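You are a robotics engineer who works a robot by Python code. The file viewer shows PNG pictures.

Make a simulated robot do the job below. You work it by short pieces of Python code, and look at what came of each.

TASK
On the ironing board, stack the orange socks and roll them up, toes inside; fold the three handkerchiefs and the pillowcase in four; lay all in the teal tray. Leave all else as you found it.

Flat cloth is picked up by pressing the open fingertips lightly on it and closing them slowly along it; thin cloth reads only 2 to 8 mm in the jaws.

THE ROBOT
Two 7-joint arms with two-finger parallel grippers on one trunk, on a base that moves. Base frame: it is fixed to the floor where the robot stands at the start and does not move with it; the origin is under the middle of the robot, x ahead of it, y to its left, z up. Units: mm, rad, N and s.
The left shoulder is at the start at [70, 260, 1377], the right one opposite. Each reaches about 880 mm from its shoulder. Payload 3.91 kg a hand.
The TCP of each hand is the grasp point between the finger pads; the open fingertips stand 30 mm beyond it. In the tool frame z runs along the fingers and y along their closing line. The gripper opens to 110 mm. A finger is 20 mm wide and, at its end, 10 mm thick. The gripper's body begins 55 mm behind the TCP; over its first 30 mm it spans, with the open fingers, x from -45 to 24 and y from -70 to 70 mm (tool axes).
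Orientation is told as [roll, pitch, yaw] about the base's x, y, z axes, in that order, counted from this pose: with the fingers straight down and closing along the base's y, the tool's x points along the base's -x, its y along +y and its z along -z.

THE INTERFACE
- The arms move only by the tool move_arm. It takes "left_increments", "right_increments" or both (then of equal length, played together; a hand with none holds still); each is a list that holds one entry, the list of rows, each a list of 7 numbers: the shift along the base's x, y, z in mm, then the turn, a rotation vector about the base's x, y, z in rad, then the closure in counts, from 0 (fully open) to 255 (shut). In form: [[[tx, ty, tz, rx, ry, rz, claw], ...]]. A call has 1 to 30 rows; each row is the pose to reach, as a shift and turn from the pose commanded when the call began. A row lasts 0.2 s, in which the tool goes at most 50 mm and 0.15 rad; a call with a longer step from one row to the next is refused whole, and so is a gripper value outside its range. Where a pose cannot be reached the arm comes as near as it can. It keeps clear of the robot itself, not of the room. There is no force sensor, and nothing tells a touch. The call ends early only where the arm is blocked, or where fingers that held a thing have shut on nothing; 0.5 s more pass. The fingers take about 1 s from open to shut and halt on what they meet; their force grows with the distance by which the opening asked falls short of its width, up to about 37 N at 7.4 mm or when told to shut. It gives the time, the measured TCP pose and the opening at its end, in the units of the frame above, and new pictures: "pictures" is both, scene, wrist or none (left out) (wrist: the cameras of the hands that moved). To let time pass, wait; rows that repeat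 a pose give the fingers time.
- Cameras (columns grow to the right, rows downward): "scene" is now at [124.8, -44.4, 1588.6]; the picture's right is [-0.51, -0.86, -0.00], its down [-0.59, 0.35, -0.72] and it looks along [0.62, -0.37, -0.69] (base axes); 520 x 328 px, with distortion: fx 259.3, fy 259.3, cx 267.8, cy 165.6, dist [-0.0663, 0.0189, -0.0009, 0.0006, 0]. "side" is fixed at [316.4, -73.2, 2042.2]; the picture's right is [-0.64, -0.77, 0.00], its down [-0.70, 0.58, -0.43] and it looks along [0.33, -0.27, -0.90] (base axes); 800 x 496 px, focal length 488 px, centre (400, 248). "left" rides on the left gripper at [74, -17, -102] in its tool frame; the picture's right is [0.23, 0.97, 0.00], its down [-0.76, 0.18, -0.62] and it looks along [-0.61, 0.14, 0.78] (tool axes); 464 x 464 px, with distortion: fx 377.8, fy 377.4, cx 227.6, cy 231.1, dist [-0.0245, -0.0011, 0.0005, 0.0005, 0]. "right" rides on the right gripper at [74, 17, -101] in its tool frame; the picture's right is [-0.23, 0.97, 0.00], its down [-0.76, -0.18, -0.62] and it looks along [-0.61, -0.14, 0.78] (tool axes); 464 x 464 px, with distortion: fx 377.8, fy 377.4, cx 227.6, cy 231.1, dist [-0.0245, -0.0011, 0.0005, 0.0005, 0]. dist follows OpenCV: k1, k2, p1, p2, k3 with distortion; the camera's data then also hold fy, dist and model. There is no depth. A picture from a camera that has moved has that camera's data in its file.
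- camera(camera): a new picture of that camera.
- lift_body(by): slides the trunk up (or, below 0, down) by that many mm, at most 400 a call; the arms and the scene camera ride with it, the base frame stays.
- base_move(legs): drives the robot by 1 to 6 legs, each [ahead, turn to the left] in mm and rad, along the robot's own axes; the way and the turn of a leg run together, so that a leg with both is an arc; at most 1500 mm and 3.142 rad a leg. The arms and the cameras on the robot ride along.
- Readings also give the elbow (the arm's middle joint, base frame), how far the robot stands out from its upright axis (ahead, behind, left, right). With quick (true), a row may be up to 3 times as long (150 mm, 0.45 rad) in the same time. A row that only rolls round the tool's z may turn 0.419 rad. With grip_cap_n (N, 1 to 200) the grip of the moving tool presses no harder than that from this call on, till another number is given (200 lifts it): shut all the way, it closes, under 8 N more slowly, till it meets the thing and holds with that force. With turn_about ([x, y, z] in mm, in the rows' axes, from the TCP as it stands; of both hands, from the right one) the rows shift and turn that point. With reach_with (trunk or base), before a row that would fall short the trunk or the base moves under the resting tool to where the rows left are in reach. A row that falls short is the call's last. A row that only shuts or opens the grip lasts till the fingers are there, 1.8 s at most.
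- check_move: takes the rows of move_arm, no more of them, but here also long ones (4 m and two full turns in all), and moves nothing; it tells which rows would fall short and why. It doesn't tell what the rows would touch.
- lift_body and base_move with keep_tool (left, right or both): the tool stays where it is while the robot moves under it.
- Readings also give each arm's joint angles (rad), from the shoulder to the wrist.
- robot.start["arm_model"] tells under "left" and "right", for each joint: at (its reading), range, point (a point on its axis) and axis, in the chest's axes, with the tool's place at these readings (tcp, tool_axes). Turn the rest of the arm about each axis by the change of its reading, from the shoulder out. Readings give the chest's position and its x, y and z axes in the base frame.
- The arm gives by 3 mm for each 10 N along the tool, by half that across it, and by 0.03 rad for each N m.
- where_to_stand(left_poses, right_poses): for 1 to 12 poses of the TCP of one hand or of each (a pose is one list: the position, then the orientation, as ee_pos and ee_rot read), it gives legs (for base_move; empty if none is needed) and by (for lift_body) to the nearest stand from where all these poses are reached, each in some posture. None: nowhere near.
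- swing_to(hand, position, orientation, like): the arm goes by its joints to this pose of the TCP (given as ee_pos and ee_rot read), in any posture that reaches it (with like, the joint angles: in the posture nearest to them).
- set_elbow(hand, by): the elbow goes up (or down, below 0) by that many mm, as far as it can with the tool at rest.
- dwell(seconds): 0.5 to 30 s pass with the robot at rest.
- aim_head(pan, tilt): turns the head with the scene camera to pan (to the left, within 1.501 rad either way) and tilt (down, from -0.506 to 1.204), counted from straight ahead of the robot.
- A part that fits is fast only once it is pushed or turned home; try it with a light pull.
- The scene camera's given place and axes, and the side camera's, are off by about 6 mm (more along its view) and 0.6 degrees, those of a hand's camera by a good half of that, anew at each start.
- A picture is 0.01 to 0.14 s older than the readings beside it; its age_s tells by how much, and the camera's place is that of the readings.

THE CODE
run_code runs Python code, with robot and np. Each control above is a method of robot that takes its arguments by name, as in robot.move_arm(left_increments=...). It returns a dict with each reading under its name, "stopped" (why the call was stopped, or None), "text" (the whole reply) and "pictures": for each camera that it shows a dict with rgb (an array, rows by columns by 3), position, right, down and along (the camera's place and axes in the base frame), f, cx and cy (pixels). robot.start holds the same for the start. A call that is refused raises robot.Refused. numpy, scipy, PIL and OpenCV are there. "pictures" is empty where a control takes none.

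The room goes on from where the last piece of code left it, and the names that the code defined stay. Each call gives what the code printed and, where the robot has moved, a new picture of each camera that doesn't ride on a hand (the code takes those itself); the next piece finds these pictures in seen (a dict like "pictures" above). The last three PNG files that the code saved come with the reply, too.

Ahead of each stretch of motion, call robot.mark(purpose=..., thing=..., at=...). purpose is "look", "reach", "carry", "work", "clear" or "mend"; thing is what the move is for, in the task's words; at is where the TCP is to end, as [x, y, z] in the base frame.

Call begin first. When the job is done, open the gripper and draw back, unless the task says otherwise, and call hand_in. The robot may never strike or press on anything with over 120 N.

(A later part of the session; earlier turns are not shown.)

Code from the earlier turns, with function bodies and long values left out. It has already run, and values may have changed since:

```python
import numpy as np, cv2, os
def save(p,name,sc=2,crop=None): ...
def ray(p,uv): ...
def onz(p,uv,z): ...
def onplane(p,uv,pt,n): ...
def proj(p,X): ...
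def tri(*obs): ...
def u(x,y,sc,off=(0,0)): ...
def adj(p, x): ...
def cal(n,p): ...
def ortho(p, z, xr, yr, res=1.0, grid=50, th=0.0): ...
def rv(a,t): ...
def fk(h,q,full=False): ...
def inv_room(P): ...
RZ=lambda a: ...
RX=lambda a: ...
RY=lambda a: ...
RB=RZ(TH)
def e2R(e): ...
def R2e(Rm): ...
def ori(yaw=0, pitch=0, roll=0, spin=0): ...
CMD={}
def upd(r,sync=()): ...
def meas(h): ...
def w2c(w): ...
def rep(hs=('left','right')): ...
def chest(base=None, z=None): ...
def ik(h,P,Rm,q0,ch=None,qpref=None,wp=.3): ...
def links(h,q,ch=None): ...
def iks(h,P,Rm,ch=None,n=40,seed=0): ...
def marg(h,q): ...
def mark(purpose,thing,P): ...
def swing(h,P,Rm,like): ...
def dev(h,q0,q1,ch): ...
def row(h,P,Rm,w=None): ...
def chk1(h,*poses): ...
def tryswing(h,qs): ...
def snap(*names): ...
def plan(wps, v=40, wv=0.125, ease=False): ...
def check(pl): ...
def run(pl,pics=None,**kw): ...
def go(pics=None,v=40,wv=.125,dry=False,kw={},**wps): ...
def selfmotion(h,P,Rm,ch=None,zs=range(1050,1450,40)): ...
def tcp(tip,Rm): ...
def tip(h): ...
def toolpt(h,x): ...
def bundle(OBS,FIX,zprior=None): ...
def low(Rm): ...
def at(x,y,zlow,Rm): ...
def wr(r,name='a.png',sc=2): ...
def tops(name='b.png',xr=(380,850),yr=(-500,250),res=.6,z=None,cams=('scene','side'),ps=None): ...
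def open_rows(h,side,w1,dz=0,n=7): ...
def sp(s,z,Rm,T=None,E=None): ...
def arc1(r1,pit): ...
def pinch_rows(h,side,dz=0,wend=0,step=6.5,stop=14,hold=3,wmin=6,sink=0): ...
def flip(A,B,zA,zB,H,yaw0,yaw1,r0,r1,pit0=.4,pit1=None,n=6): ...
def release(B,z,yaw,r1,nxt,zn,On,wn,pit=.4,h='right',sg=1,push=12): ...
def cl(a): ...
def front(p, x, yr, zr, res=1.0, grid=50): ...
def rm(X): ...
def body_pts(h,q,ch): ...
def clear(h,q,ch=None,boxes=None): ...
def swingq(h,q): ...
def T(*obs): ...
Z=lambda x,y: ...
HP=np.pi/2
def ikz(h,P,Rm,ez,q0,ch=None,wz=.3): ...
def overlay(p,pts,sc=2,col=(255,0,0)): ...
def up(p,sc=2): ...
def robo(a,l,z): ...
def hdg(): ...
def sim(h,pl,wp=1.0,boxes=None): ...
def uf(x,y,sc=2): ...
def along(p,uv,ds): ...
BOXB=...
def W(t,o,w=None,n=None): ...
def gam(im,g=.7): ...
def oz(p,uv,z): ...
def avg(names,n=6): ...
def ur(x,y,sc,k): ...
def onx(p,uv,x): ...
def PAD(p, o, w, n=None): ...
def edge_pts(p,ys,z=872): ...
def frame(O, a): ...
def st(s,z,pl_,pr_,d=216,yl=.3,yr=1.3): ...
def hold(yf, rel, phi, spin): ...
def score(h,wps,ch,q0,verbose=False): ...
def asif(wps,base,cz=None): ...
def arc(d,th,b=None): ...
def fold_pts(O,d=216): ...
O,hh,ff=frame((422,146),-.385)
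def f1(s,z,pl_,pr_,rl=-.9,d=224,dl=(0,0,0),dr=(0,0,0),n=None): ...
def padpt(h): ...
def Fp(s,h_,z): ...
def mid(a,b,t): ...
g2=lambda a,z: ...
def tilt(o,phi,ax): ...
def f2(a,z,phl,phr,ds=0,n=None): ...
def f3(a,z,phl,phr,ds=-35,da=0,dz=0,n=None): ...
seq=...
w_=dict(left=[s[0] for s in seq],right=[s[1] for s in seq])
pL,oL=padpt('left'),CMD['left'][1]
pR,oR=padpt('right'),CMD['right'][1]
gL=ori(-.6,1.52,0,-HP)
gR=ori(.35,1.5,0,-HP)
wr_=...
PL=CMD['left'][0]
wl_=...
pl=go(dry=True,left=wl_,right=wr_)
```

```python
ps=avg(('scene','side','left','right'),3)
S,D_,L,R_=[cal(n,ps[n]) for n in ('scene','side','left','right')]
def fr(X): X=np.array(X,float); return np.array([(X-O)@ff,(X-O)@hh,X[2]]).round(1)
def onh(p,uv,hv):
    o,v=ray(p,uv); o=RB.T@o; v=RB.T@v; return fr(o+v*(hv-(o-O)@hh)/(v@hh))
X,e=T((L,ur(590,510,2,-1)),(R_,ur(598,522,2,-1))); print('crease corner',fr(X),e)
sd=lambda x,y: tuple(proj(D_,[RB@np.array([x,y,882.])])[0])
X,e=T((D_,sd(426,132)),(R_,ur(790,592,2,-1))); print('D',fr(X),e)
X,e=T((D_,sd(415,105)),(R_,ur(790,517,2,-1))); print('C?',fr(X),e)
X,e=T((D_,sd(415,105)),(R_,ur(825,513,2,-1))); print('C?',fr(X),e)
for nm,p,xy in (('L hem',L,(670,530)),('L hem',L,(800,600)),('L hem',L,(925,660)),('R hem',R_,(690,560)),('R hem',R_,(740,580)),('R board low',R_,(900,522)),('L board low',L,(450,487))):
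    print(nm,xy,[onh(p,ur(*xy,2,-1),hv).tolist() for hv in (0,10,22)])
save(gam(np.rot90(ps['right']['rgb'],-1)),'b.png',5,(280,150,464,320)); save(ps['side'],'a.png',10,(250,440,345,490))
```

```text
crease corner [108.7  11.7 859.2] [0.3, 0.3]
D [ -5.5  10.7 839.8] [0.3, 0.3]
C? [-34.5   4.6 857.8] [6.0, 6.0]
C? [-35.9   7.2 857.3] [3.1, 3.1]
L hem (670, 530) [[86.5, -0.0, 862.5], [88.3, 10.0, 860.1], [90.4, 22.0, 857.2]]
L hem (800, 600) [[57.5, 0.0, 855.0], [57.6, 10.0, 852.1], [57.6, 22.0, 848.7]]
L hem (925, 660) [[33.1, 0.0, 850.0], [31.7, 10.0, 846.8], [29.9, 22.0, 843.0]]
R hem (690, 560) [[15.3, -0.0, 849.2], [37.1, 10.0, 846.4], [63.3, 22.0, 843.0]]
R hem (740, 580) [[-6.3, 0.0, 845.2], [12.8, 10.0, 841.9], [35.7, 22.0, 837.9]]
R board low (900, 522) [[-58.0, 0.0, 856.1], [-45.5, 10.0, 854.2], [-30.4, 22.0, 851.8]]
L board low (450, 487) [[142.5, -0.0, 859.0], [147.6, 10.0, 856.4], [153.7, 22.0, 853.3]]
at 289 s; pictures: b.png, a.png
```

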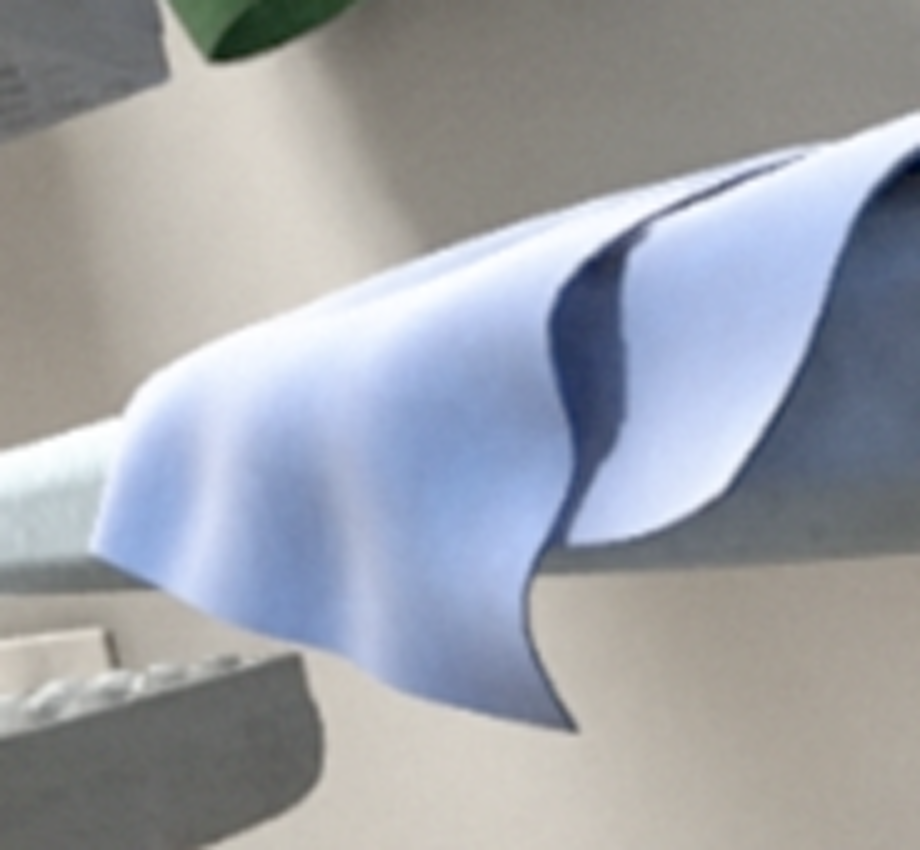

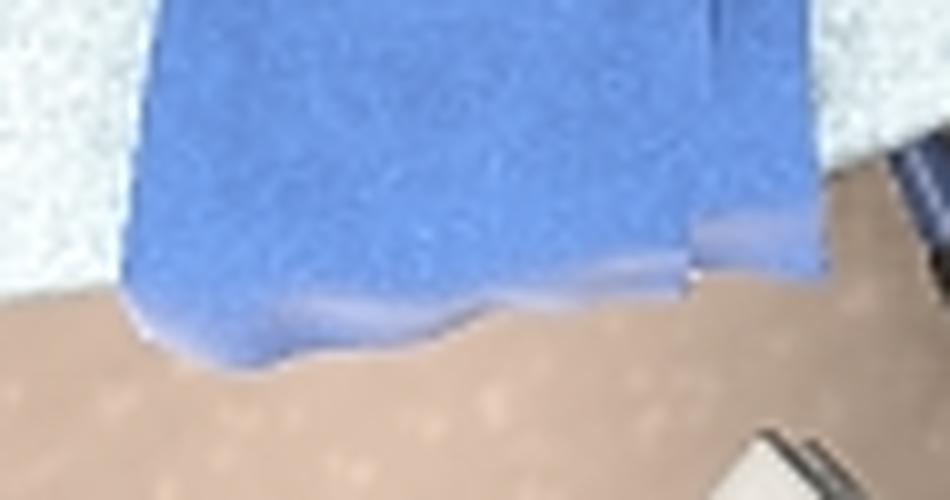

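```python
for yw in (0,.1,.2,.3):
    g=ori(yw,1.62,0,-HP)
    wr_=[PAD(Fp(0,-15,834),g,50),PAD(Fp(7,25,834),g,50,2),PAD(Fp(7,21,842),g,50),PAD(Fp(7,9,848),g,46),PAD(Fp(7,1,856),g,42),PAD(Fp(7,-5,868),g,34)]
    wl_=[PAD(Fp(135,-35,858),gL,40)]
    print(yw,end=' '); pl=go(dry=True,right=wr_,left=wl_); sim('right',pl,boxes={'board':BOXB['board']})
```

```text
0 9 rows: right hand would fall short: row 1, 2, 3, 4, 5, 6, 7, 8, 9 (row 1: the arm would meet the robot's body; short by 12.0 mm and 0.07 rad; no clear posture reaches the last pose from here; it does with the tool turned by [0.052, 0.367, 0.367] rad about the base axes; with reach_with the robot looks for a place from which the rows are in reach)
right model end q [ 0.13 -0.39 -0.9   0.7   1.46  0.23 -1.11] err 18.4 clear {'board': -10} elbow [ 110.  -49. 1034.]
0.1 9 rows: right hand would fall short: row 1, 2, 3, 4, 5, 6, 7, 8, 9 (row 1: the arm would meet the robot's body; short by 9.0 mm and 0.052 rad; no clear posture reaches the last pose from here; it does with the base -300.0 mm ahead and 0.0 to the left and the trunk moved by -300.0; it does with the tool turned by [0.017, 0.192, 0.192] rad about the base axes; with reach_with the robot looks for a place from which the rows are in reach)
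right model end q [ 0.14 -0.39 -0.9   0.63  1.42  0.29 -1.06] err 0.3 clear {'board': -10} elbow [ 111.  -48. 1035.]
0.2 8 rows: right hand would fall short: row 1, 2, 3, 4, 5, 6, 7, 8 (row 1: the arm would meet the robot's body; short by 11.0 mm and 0.052 rad; the last pose is in reach with the trunk moved by 50.0 mm; with reach_with the robot looks for a place from which the rows are in reach)
right model end q [-0.01 -0.31 -0.73  0.98  1.1   0.44 -1.35] err 0.0 clear {'board': -10} elbow [  84.  -96. 1015.]
0.3 8 rows: right hand would fall short: row 2, 3, 4, 5, 6, 7, 8 (row 2: the arm would meet the robot's body; short by 15.0 mm and 0.07 rad; the last pose is in reach with the trunk moved by -50.0 mm; with reach_with the robot looks for a place from which the rows are in reach)
right model end q [-0.02 -0.21 -0.82  1.09  1.05  0.36 -1.36] err 0.0 clear {'board': -10} elbow [  93. -131. 1003.]
at 289 s; pictures: scene, side
```

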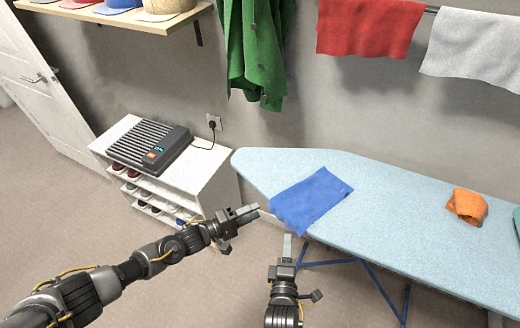

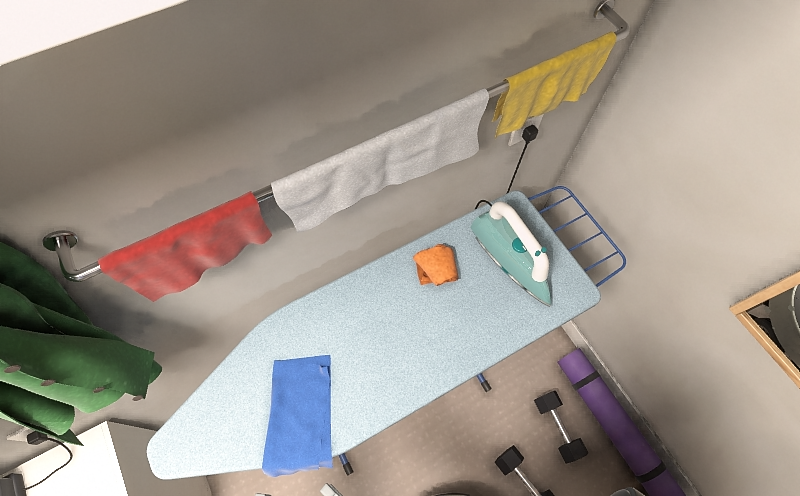

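```python
g=ori(-.5,1.62,0,-HP); gR=ori(.45,1.5,0,-HP)
wl_=[PAD(Fp(12,-20,835),g,62,4),PAD(Fp(7,25,834),g,62,2),PAD(Fp(7,23,842),g,62),PAD(Fp(7,12,848),g,56),PAD(Fp(7,4,856),g,50),PAD(Fp(7,-3,868),g,40)]
wr_=[PAD(Fp(-150,-30,862),gR,40)]
pl=go(dry=True,right=wr_,left=wl_); sim('left',pl,boxes={'board':BOXB['board']})
if check(pl)=='every row is in reach':
    mark('mend','blue handkerchief',wl_[-1][0])
    r=go(pics='wrist',left=wl_,right=wr_)
    save(gam(np.rot90(r['pictures']['right']['rgb'],-1)),'b.png',2); save(gam(np.rot90(r['pictures']['left']['rgb'],-1)),'c.png',2)
```

```text
11 rows: every row is in reach
left model end q [ 0.21  0.24 -0.92  1.27 -0.03  0.42  1.88] err 0.0 clear {'board': -10} elbow [ -40.  345. 1009.]
left pos [396.2 168.2 886.7] err [ 1.5 -0.3  0.2] rot err [-0.002  0.008  0.003] w 40.3 q [ 0.28  0.27 -1.06  1.26  0.12  0.41  2.  ] elbow [ -31.  358. 1017.]
right pos [313.3   5.1 883.8] err [ 1.2 -0.8 -0.3] rot err [ 0.003 -0.002 -0.001] w 40.7 q [-0.21  0.26 -1.18  1.62  1.2   0.12 -1.35] elbow [  96. -323. 1003.]
t 291.7 stopped None chest z 1370.0
at 292 s; pictures: scene, side, b.png, c.png
```

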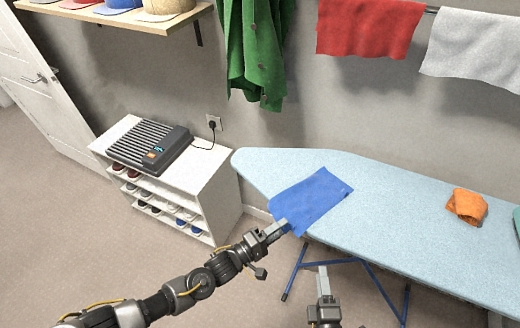

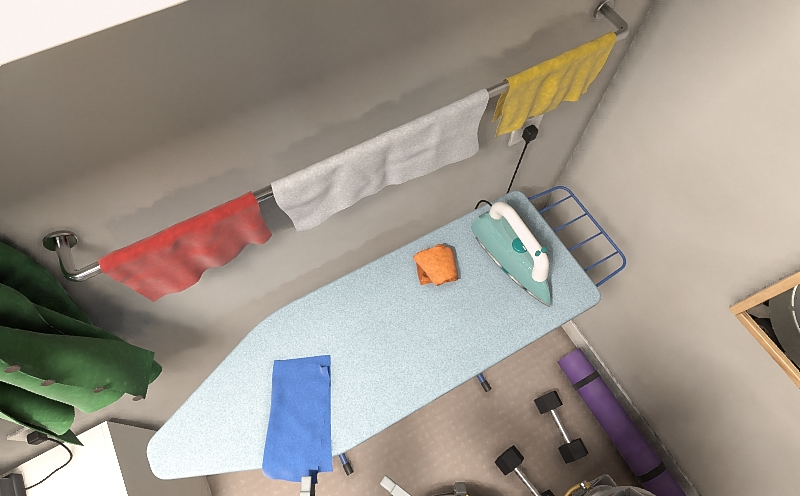

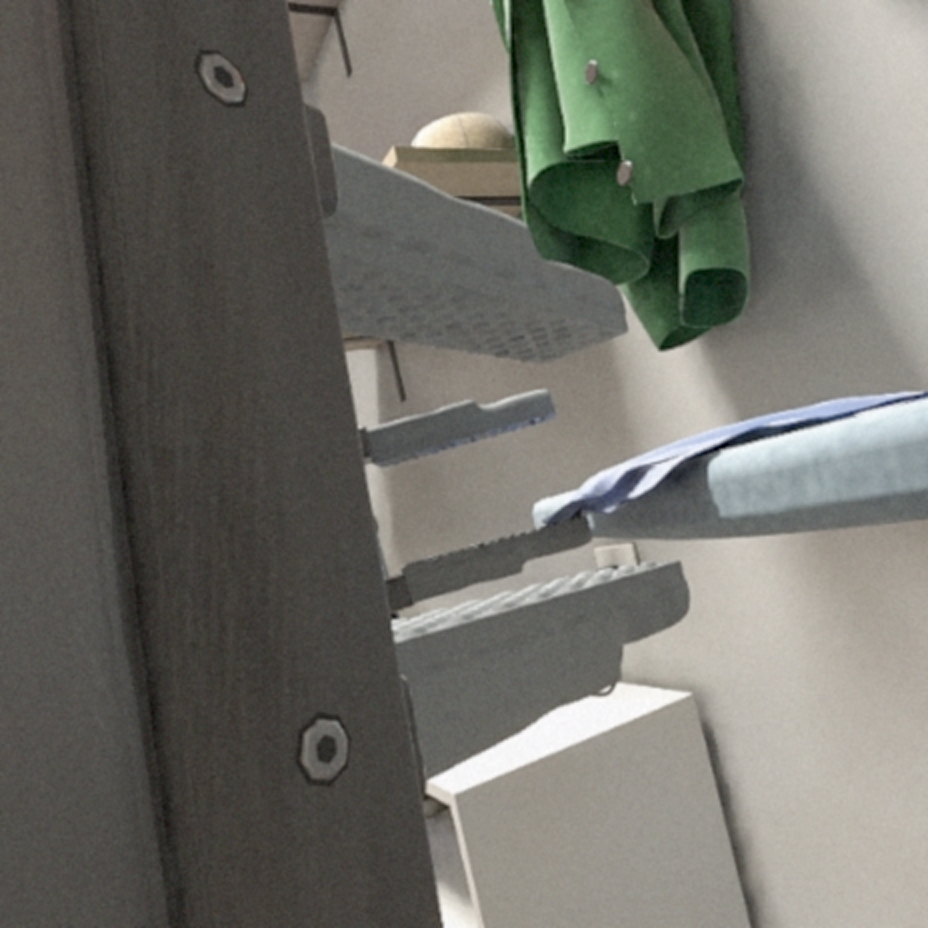

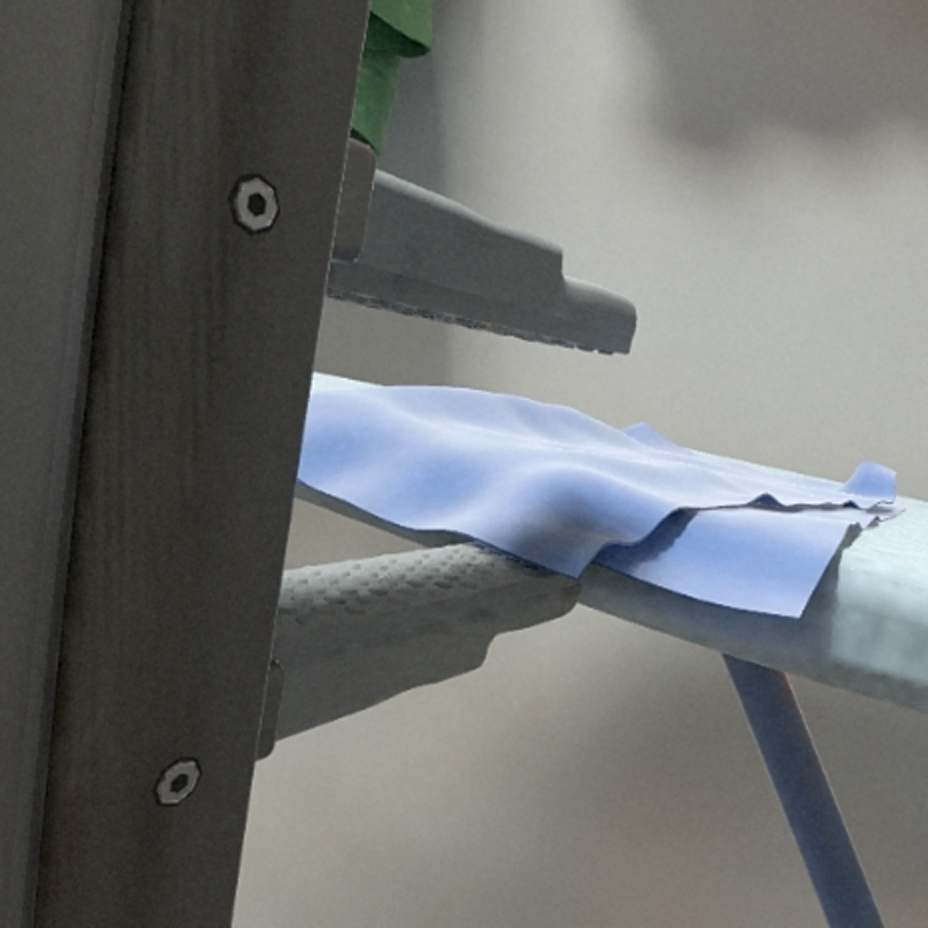

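```python
g2_=ori(-.42,1.5,0,-HP)
wl_=[PAD(Fp(6,0,879),g,24,2),PAD(Fp(6,2,880),g,6,2),PAD(Fp(6,2,880),g,0,2),PAD(Fp(-8,12,915),g,0,2),PAD(Fp(-29,18,908),g2_,0,2),PAD(Fp(-28,17,894),g2_,0,2)]
mark('mend','blue handkerchief',wl_[-1][0])
r=go(pics='wrist',left=wl_)
ps=avg(('scene','side','right'),3)
tops('a.png',(380,720),(-20,320),.4,882,ps=ps);save(gam(np.rot90(ps['right']['rgb'],-1)),'b.png',2); save(gam(np.rot90(r['pictures']['left']['rgb'],-1)),'c.png',2)
```

```text
left pos [402.1 125.6 897.5] err [ 2.1 -0.3  0.4] rot err [-0.     0.007  0.005] w 1.9 q [ 0.24  0.22 -1.09  1.41  0.18  0.11  1.93] elbow [ -34.  336. 1008.]
t 295.7 stopped None chest z 1369.3
at 296 s; pictures: scene, side, a.png, b.png, c.png
```

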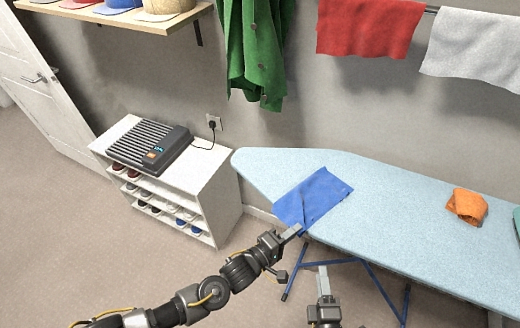

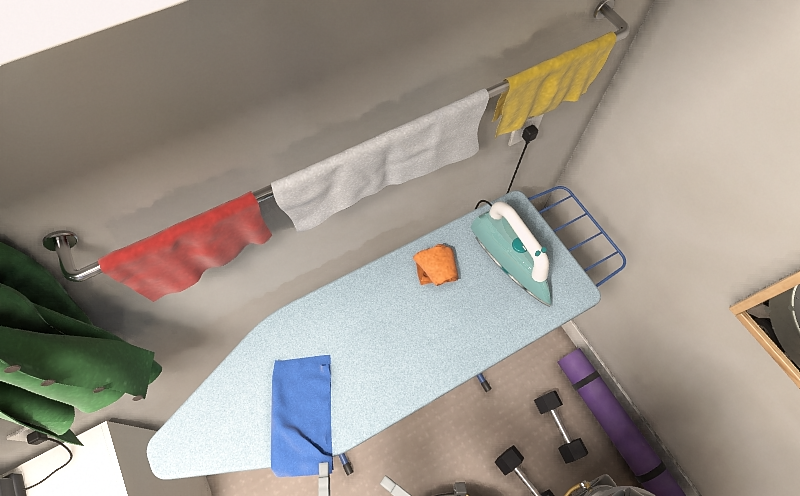

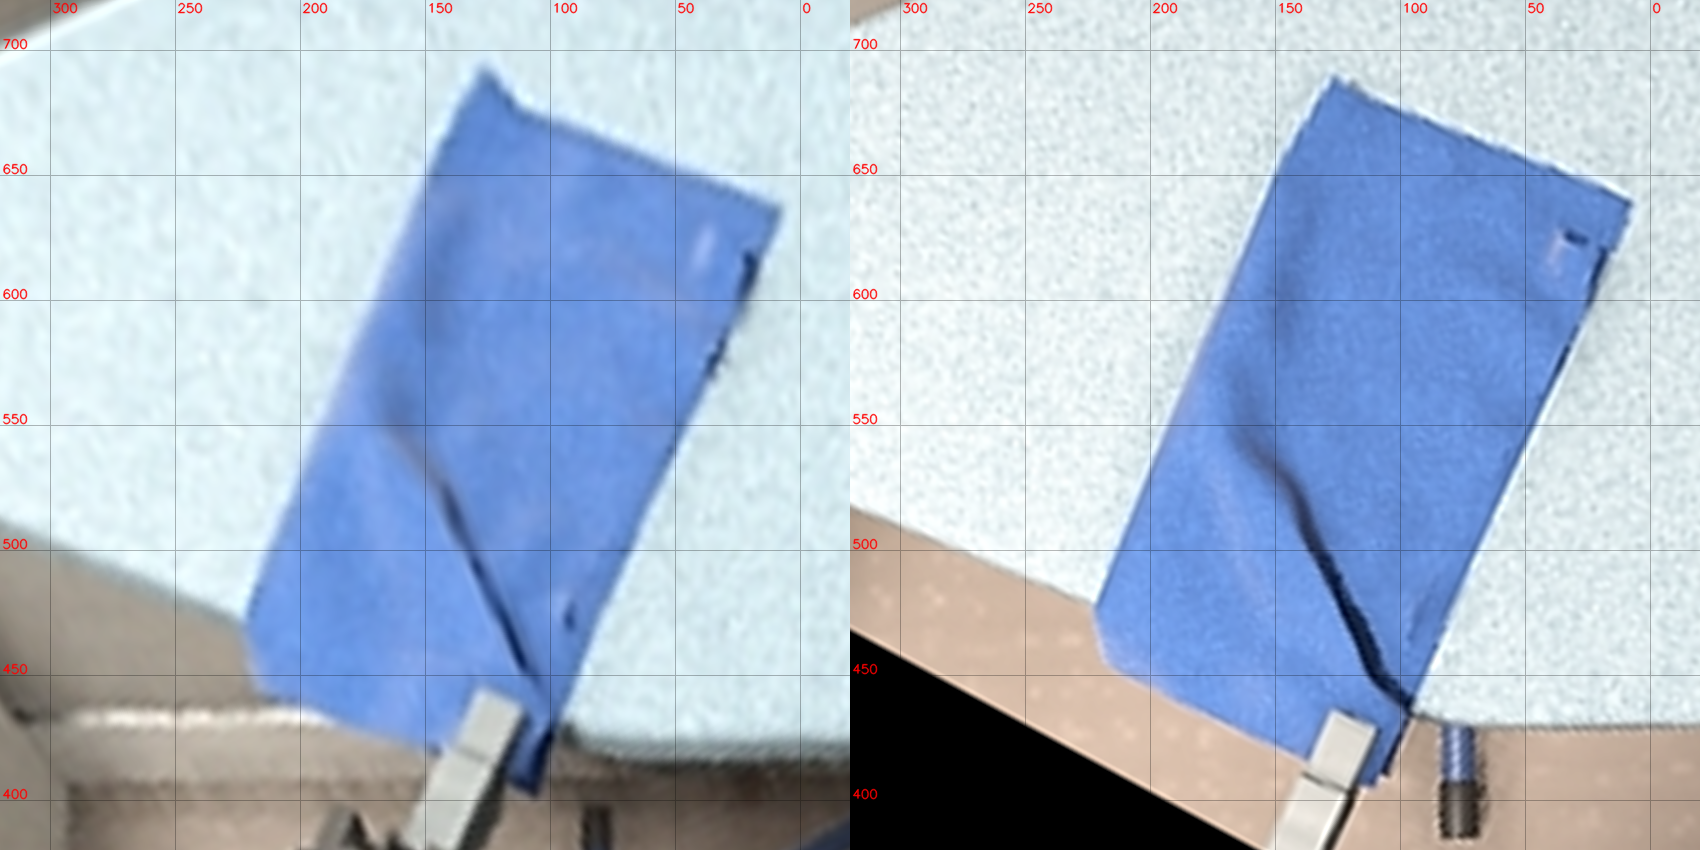

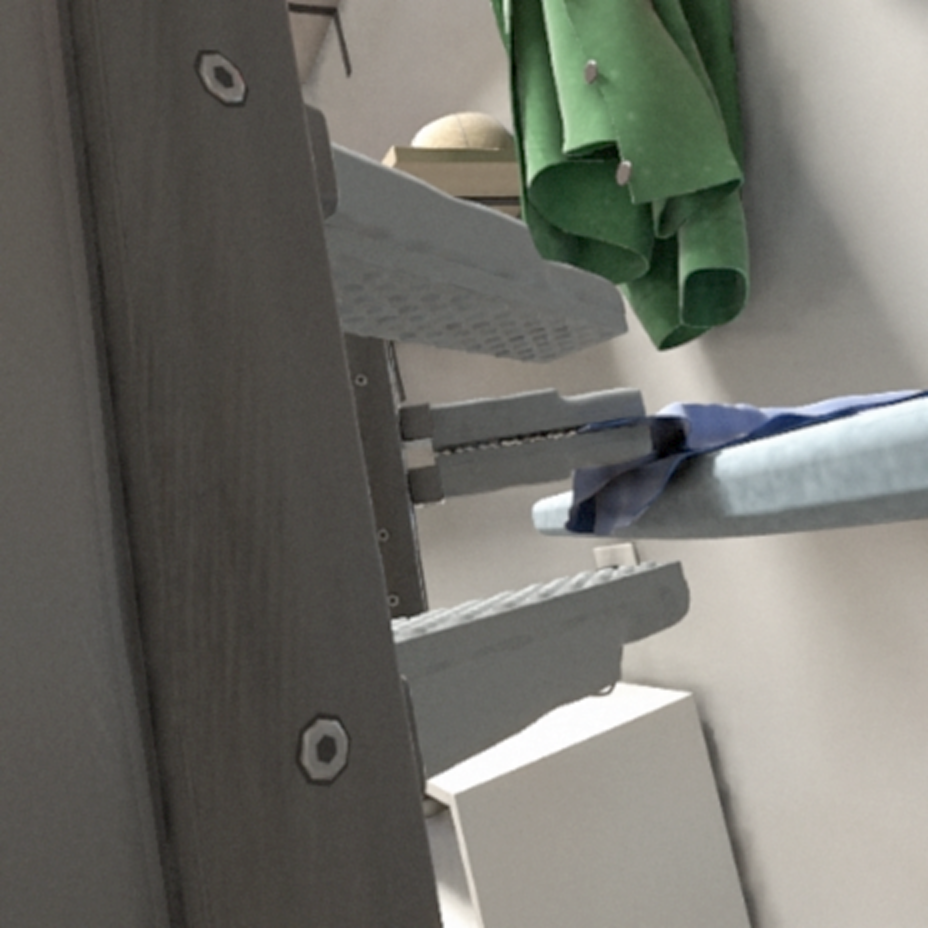

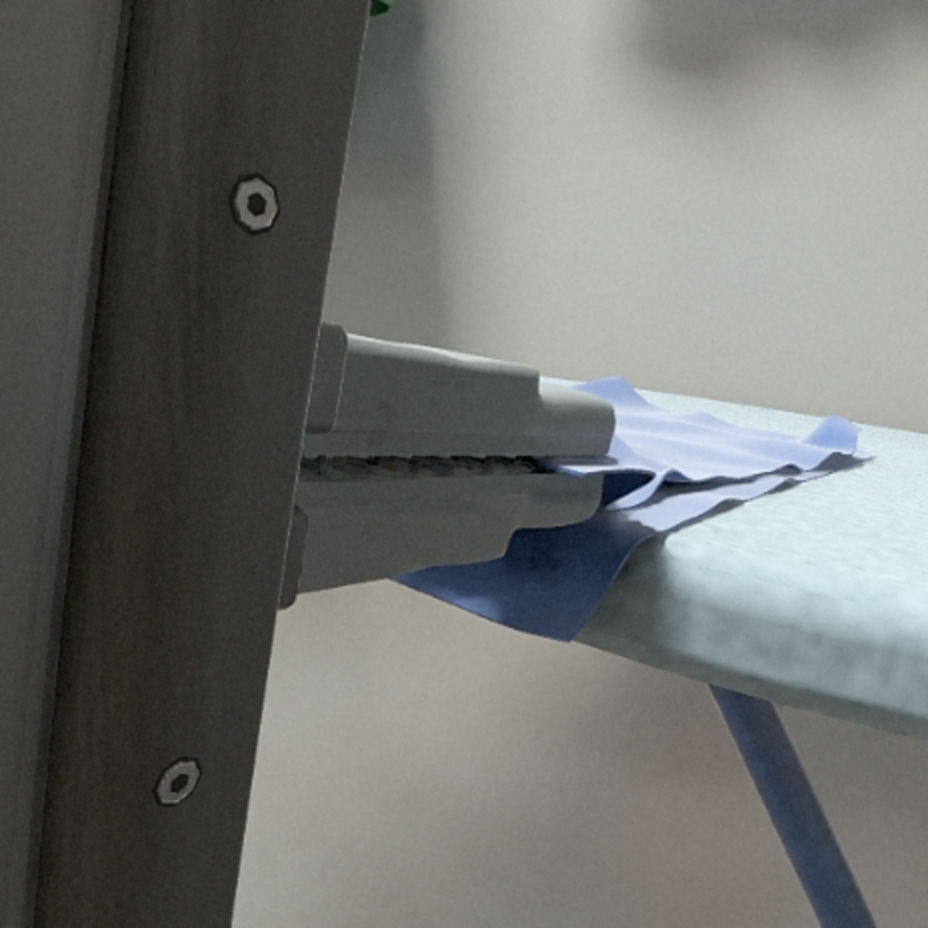

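```python
gL=ori(-.65,1.55,0,-HP); gR=ori(.4,1.55,0,-HP)
wl_=[PAD(Fp(-28,14,894),g2_,18,2),PAD(Fp(-28,-14,888),g2_,26,2),PAD(Fp(30,-32,870),mid(g2_,gL,.5),44),PAD(Fp(84,-25,845),gL,54),PAD(Fp(84,-25,845),gL,54)]
wr_=[(None,None,None),(None,None,None),PAD(Fp(-135,-30,858),gR,44),PAD(Fp(-70,-28,848),gR,54),PAD(Fp(-42,-22,845),gR,54)]
pl=go(dry=True,right=wr_,left=wl_)
if check(pl)=='every row is in reach':
    mark('reach','blue handkerchief',wr_[-1][0])
    r=go(pics='wrist',left=wl_,right=wr_)
    ps=avg(('scene','side'),3)
    tops('a.png',(380,720),(-20,320),.4,882,ps=ps); save(gam(np.rot90(r['pictures']['right']['rgb'],-1)),'b.png',2); save(gam(np.rot90(r['pictures']['left']['rgb'],-1)),'c.png',2)
```

```text
9 rows: every row is in reach
left pos [409.  250.4 872.4] err [ 2.  -0.6 -0.2] rot err [0.004 0.002 0.008] w 53.6 q [ 0.44  0.37 -1.1   1.09 -0.06  0.6   2.1 ] elbow [   2.  414. 1049.]
right pos [359.9 102.6 872.5] err [ 1.2 -1.2 -0.1] rot err [ 0.001  0.005 -0.003] w 53.6 q [-0.06  0.   -1.06  1.29  1.13  0.16 -1.31] elbow [ 104. -208.  991.]
t 298.1 stopped None chest z 1369.5
at 298 s; pictures: scene, side, a.png, b.png, c.png
```

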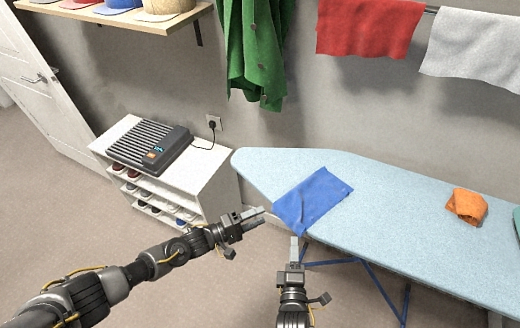

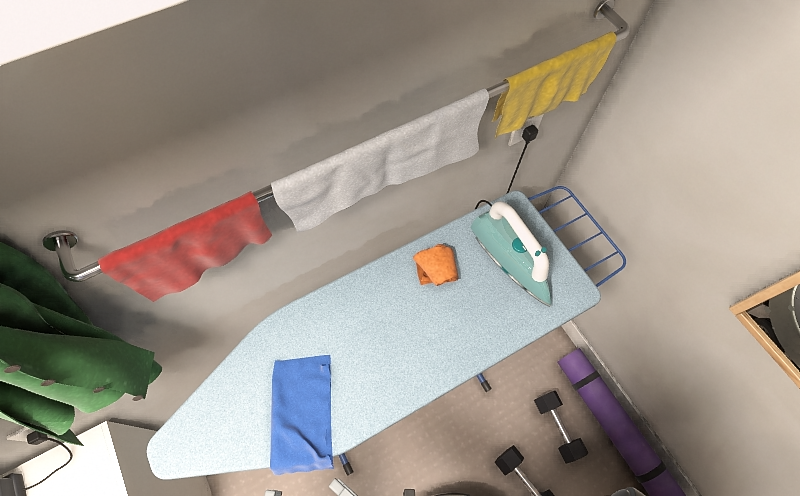

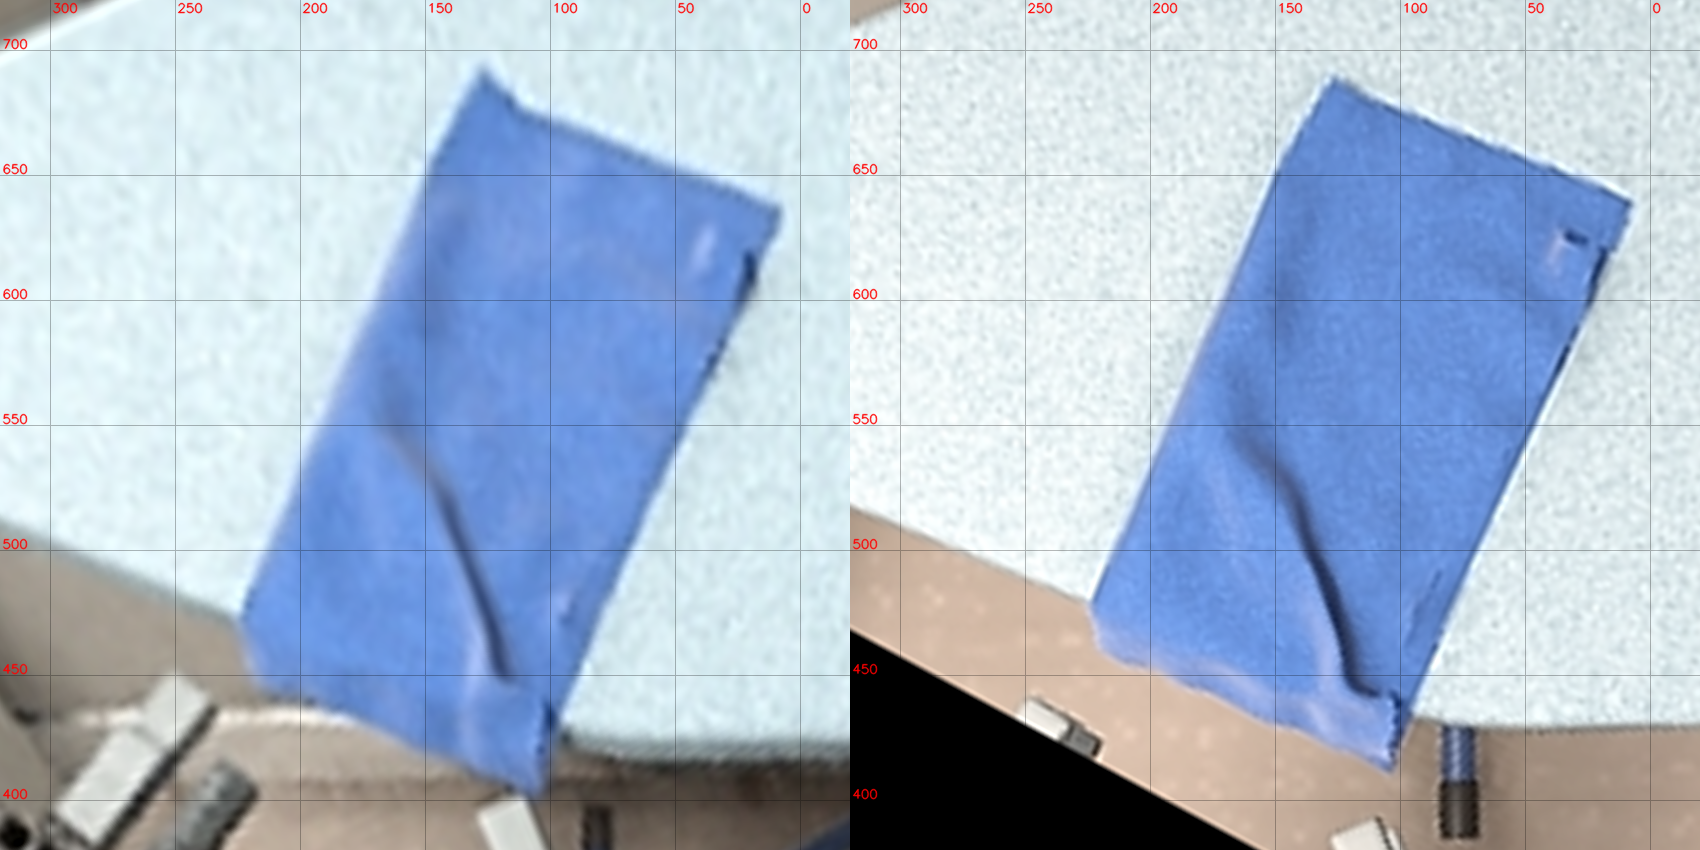

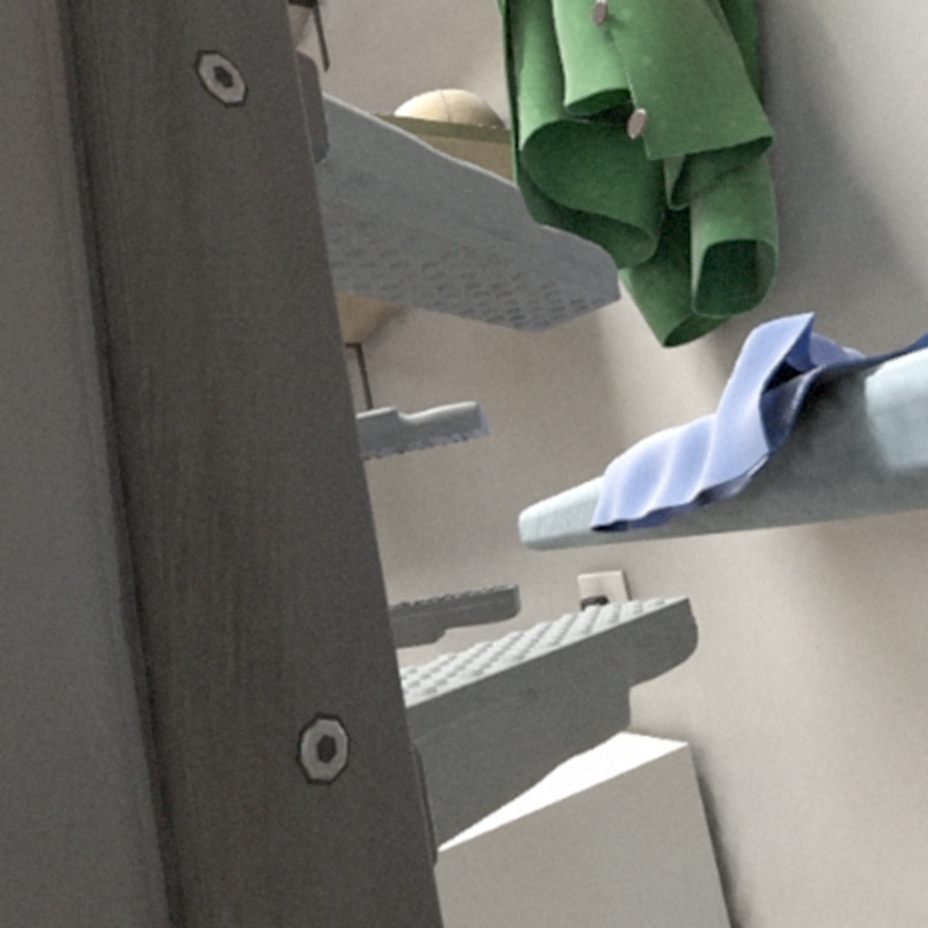

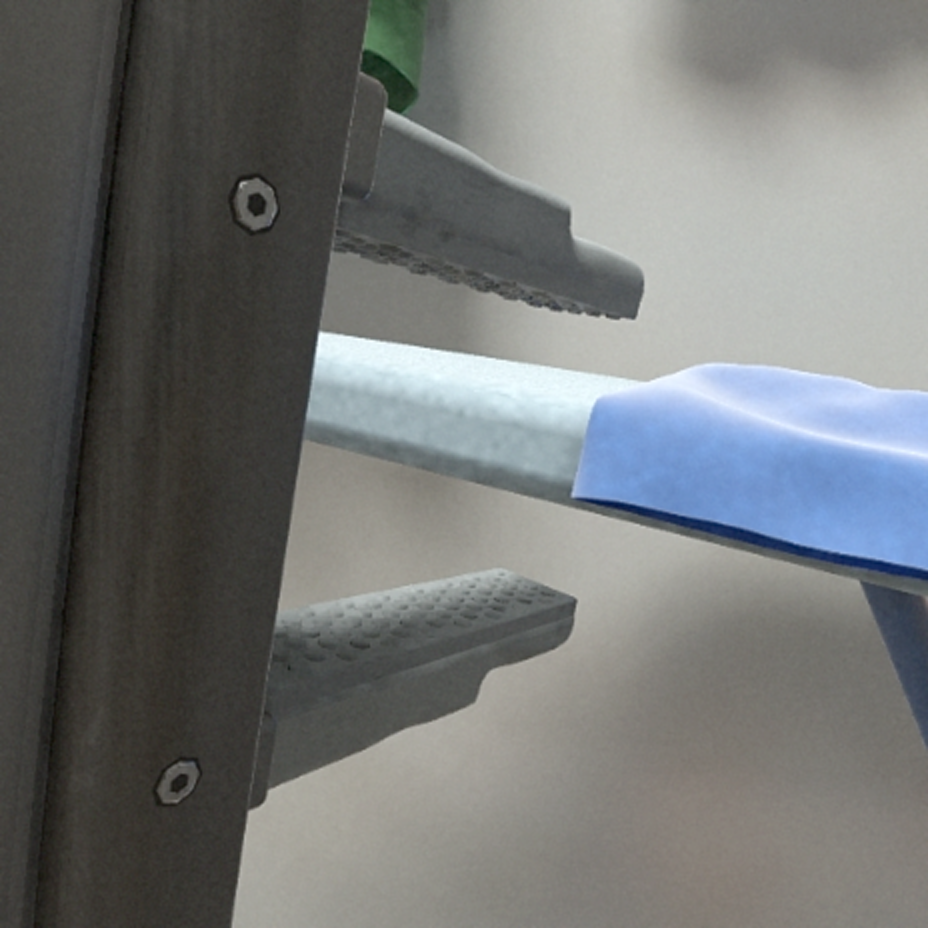

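```python
L,R_=[cal(n,r['pictures'][n]) for n in ('left','right')]; D_=cal('side',ps['side'])
X,e=T((L,ur(572,498,2,-1)),(R_,ur(590,528,2,-1))); print('crease corner',fr(X),e)
X,e=T((D_,sd(412,104)),(R_,ur(770,456,2,-1))); print('hem corner',fr(X),e)
print([onh(L,ur(700,530,2,-1),hv).tolist() for hv in (5,10,15)])
wl_=[PAD(Fp(81,14,848),gL,56,2),PAD(Fp(81,14,859),gL,54),PAD(Fp(81,9,868),gL,46),PAD(Fp(81,6,878),gL,36),PAD(Fp(81,13.5,882),gL,30,2)]
wr_=[PAD(Fp(-21,10,848),gR,56,2),PAD(Fp(-21,10,859),gR,54),PAD(Fp(-21,6,868),gR,46),PAD(Fp(-22,3,878),gR,36),PAD(Fp(-21,9,882),gR,30,2)]
pl=go(dry=True,right=wr_,left=wl_)
if check(pl)=='every row is in reach':
    mark('reach','blue handkerchief',wr_[-1][0])
    r=go(pics='wrist',left=wl_,right=wr_)
    ps=snap('side'); save(ps['side'],'a.png',8,(250,430,350,496))
    save(gam(np.rot90(r['pictures']['right']['rgb'],-1)),'b.png',2); save(gam(np.rot90(r['pictures']['left']['rgb'],-1)),'c.png',2)
```

```text
crease corner [ 89.    9.1 857.8] [0.3, 0.3]
hem corner [-41.4   8.5 865.1] [1.6, 1.6]
[[58.2, 5.0, 858.3], [58.6, 10.0, 857.3], [59.1, 15.0, 856.3]]
7 rows: every row is in reach
left pos [443.  233.2 897.4] err [ 1.7 -0.8 -0.2] rot err [0.001 0.002 0.007] w 30.3 q [ 0.49  0.32 -1.08  1.1  -0.1   0.53  2.1 ] elbow [  26.  405. 1053.]
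right pos [396.3 110.2 897.3] err [ 1.2 -1.4 -0.3] rot err [ 0.004 -0.002 -0.003] w 30.0 q [-0.    0.03 -1.03  1.37  1.09  0.08 -1.36] elbow [ 129. -210.  990.]
t 300.0 stopped None chest z 1369.5
at 300 s; pictures: scene, side, a.png, b.png, c.png
```

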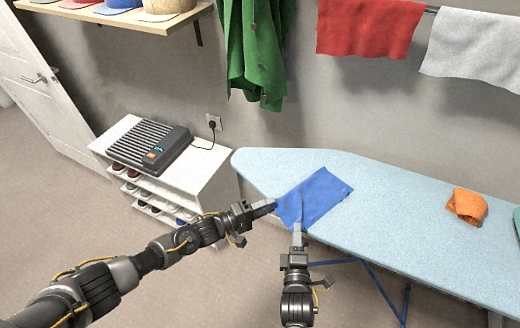

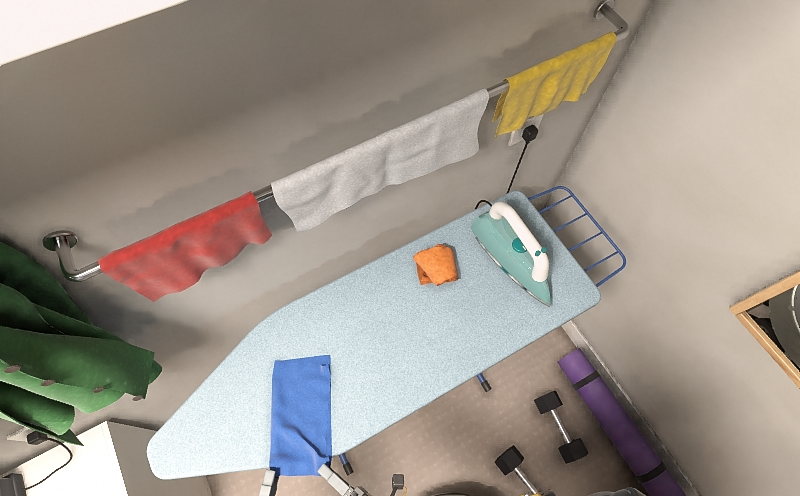

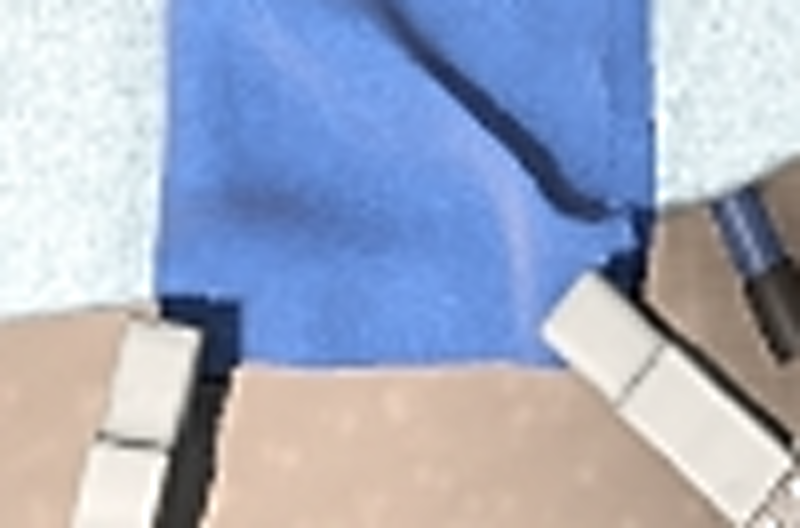

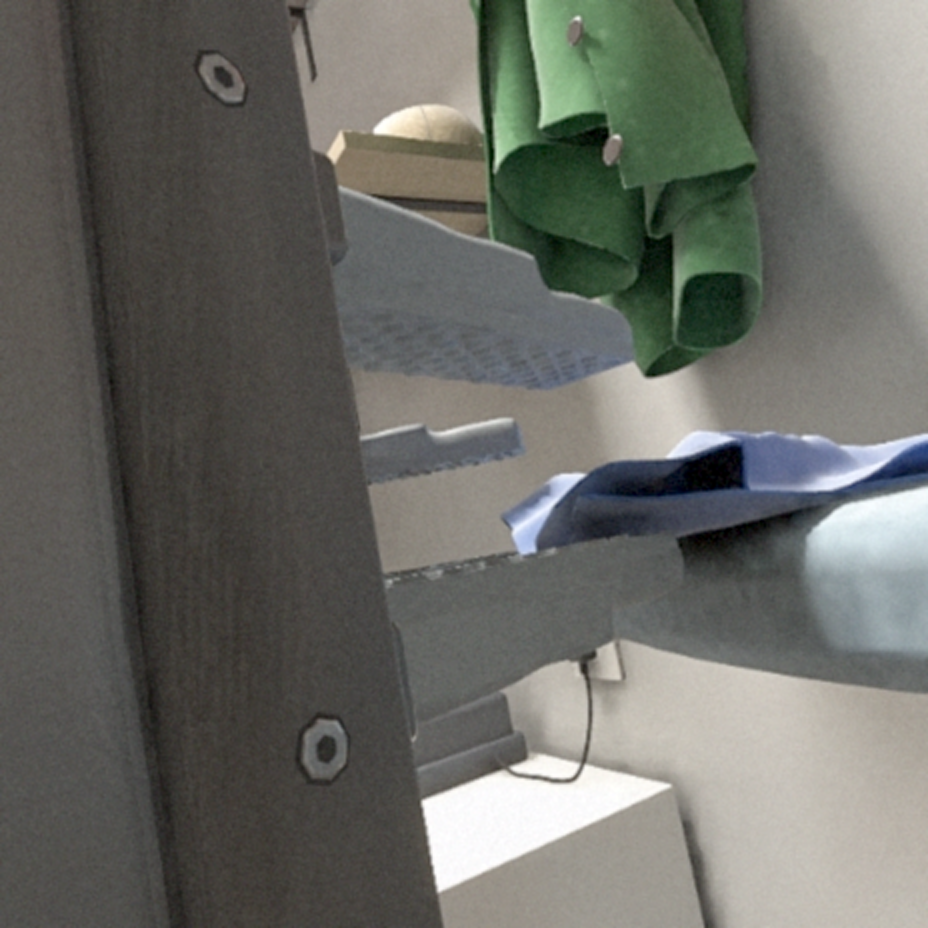

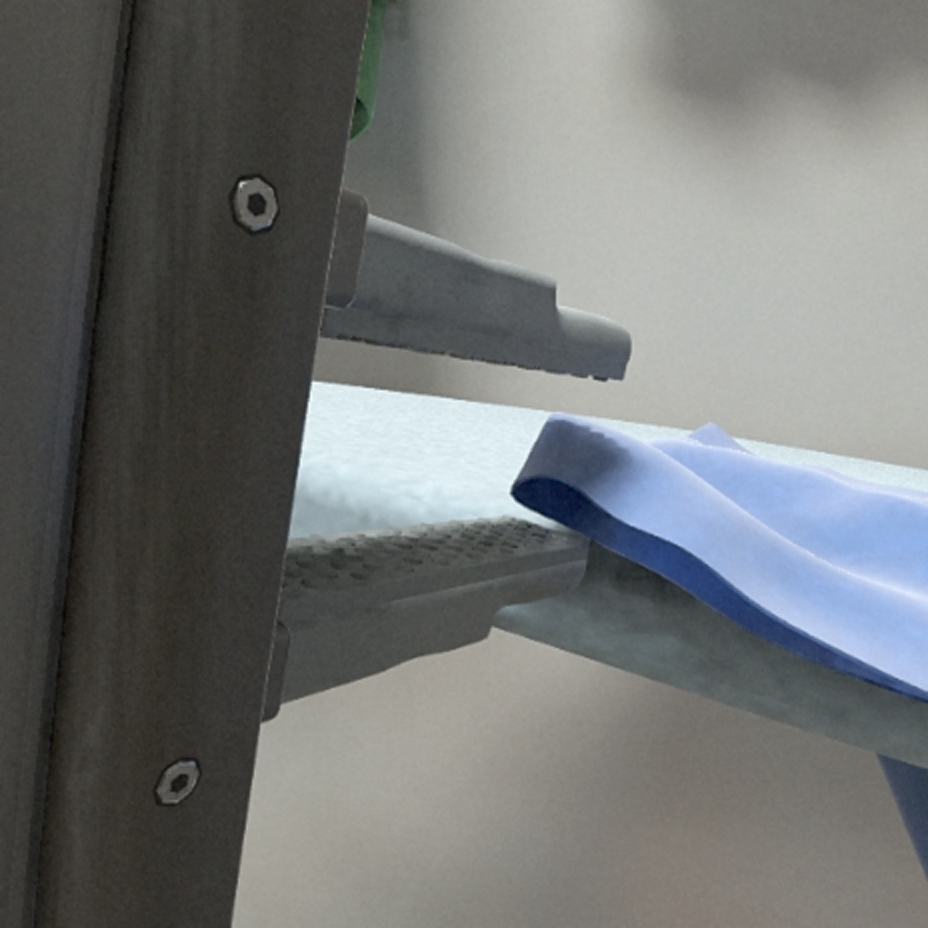

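```python
wl_=[PAD(Fp(79,14,889),gL,28),PAD(Fp(79,17,891),gL,20),PAD(Fp(79,17,891),gL,6,2),PAD(Fp(79,17,891),gL,0,2)]
wr_=[PAD(Fp(-22,9,889),gR,28),PAD(Fp(-22,11,891),gR,20),PAD(Fp(-22,11,891),gR,6,2),PAD(Fp(-22,11,891),gR,0,2)]
mark('reach','blue handkerchief',wr_[-1][0])
r=go(pics='wrist',left=wl_,right=wr_)
ps=snap('side'); save(ps['side'],'a.png',8,(250,430,350,496))
save(gam(np.rot90(r['pictures']['right']['rgb'],-1)),'b.png',2); save(gam(np.rot90(r['pictures']['left']['rgb'],-1)),'c.png',2)
```

```text
left pos [446.1 231.  893.1] err [2.5 0.1 0.5] rot err [0.002 0.003 0.007] w 1.5 q [ 0.5   0.31 -1.08  1.07 -0.1   0.54  2.1 ] elbow [  30.  401. 1052.]
right pos [397.4 108.4 892.6] err [ 1.1 -1.4 -0. ] rot err [ 0.003  0.001 -0.003] w 2.2 q [-0.01  0.03 -1.03  1.36  1.09  0.08 -1.35] elbow [ 129. -210.  990.]
t 302.0 stopped None chest z 1369.5
at 302 s; pictures: scene, side, a.png, b.png, c.png
```

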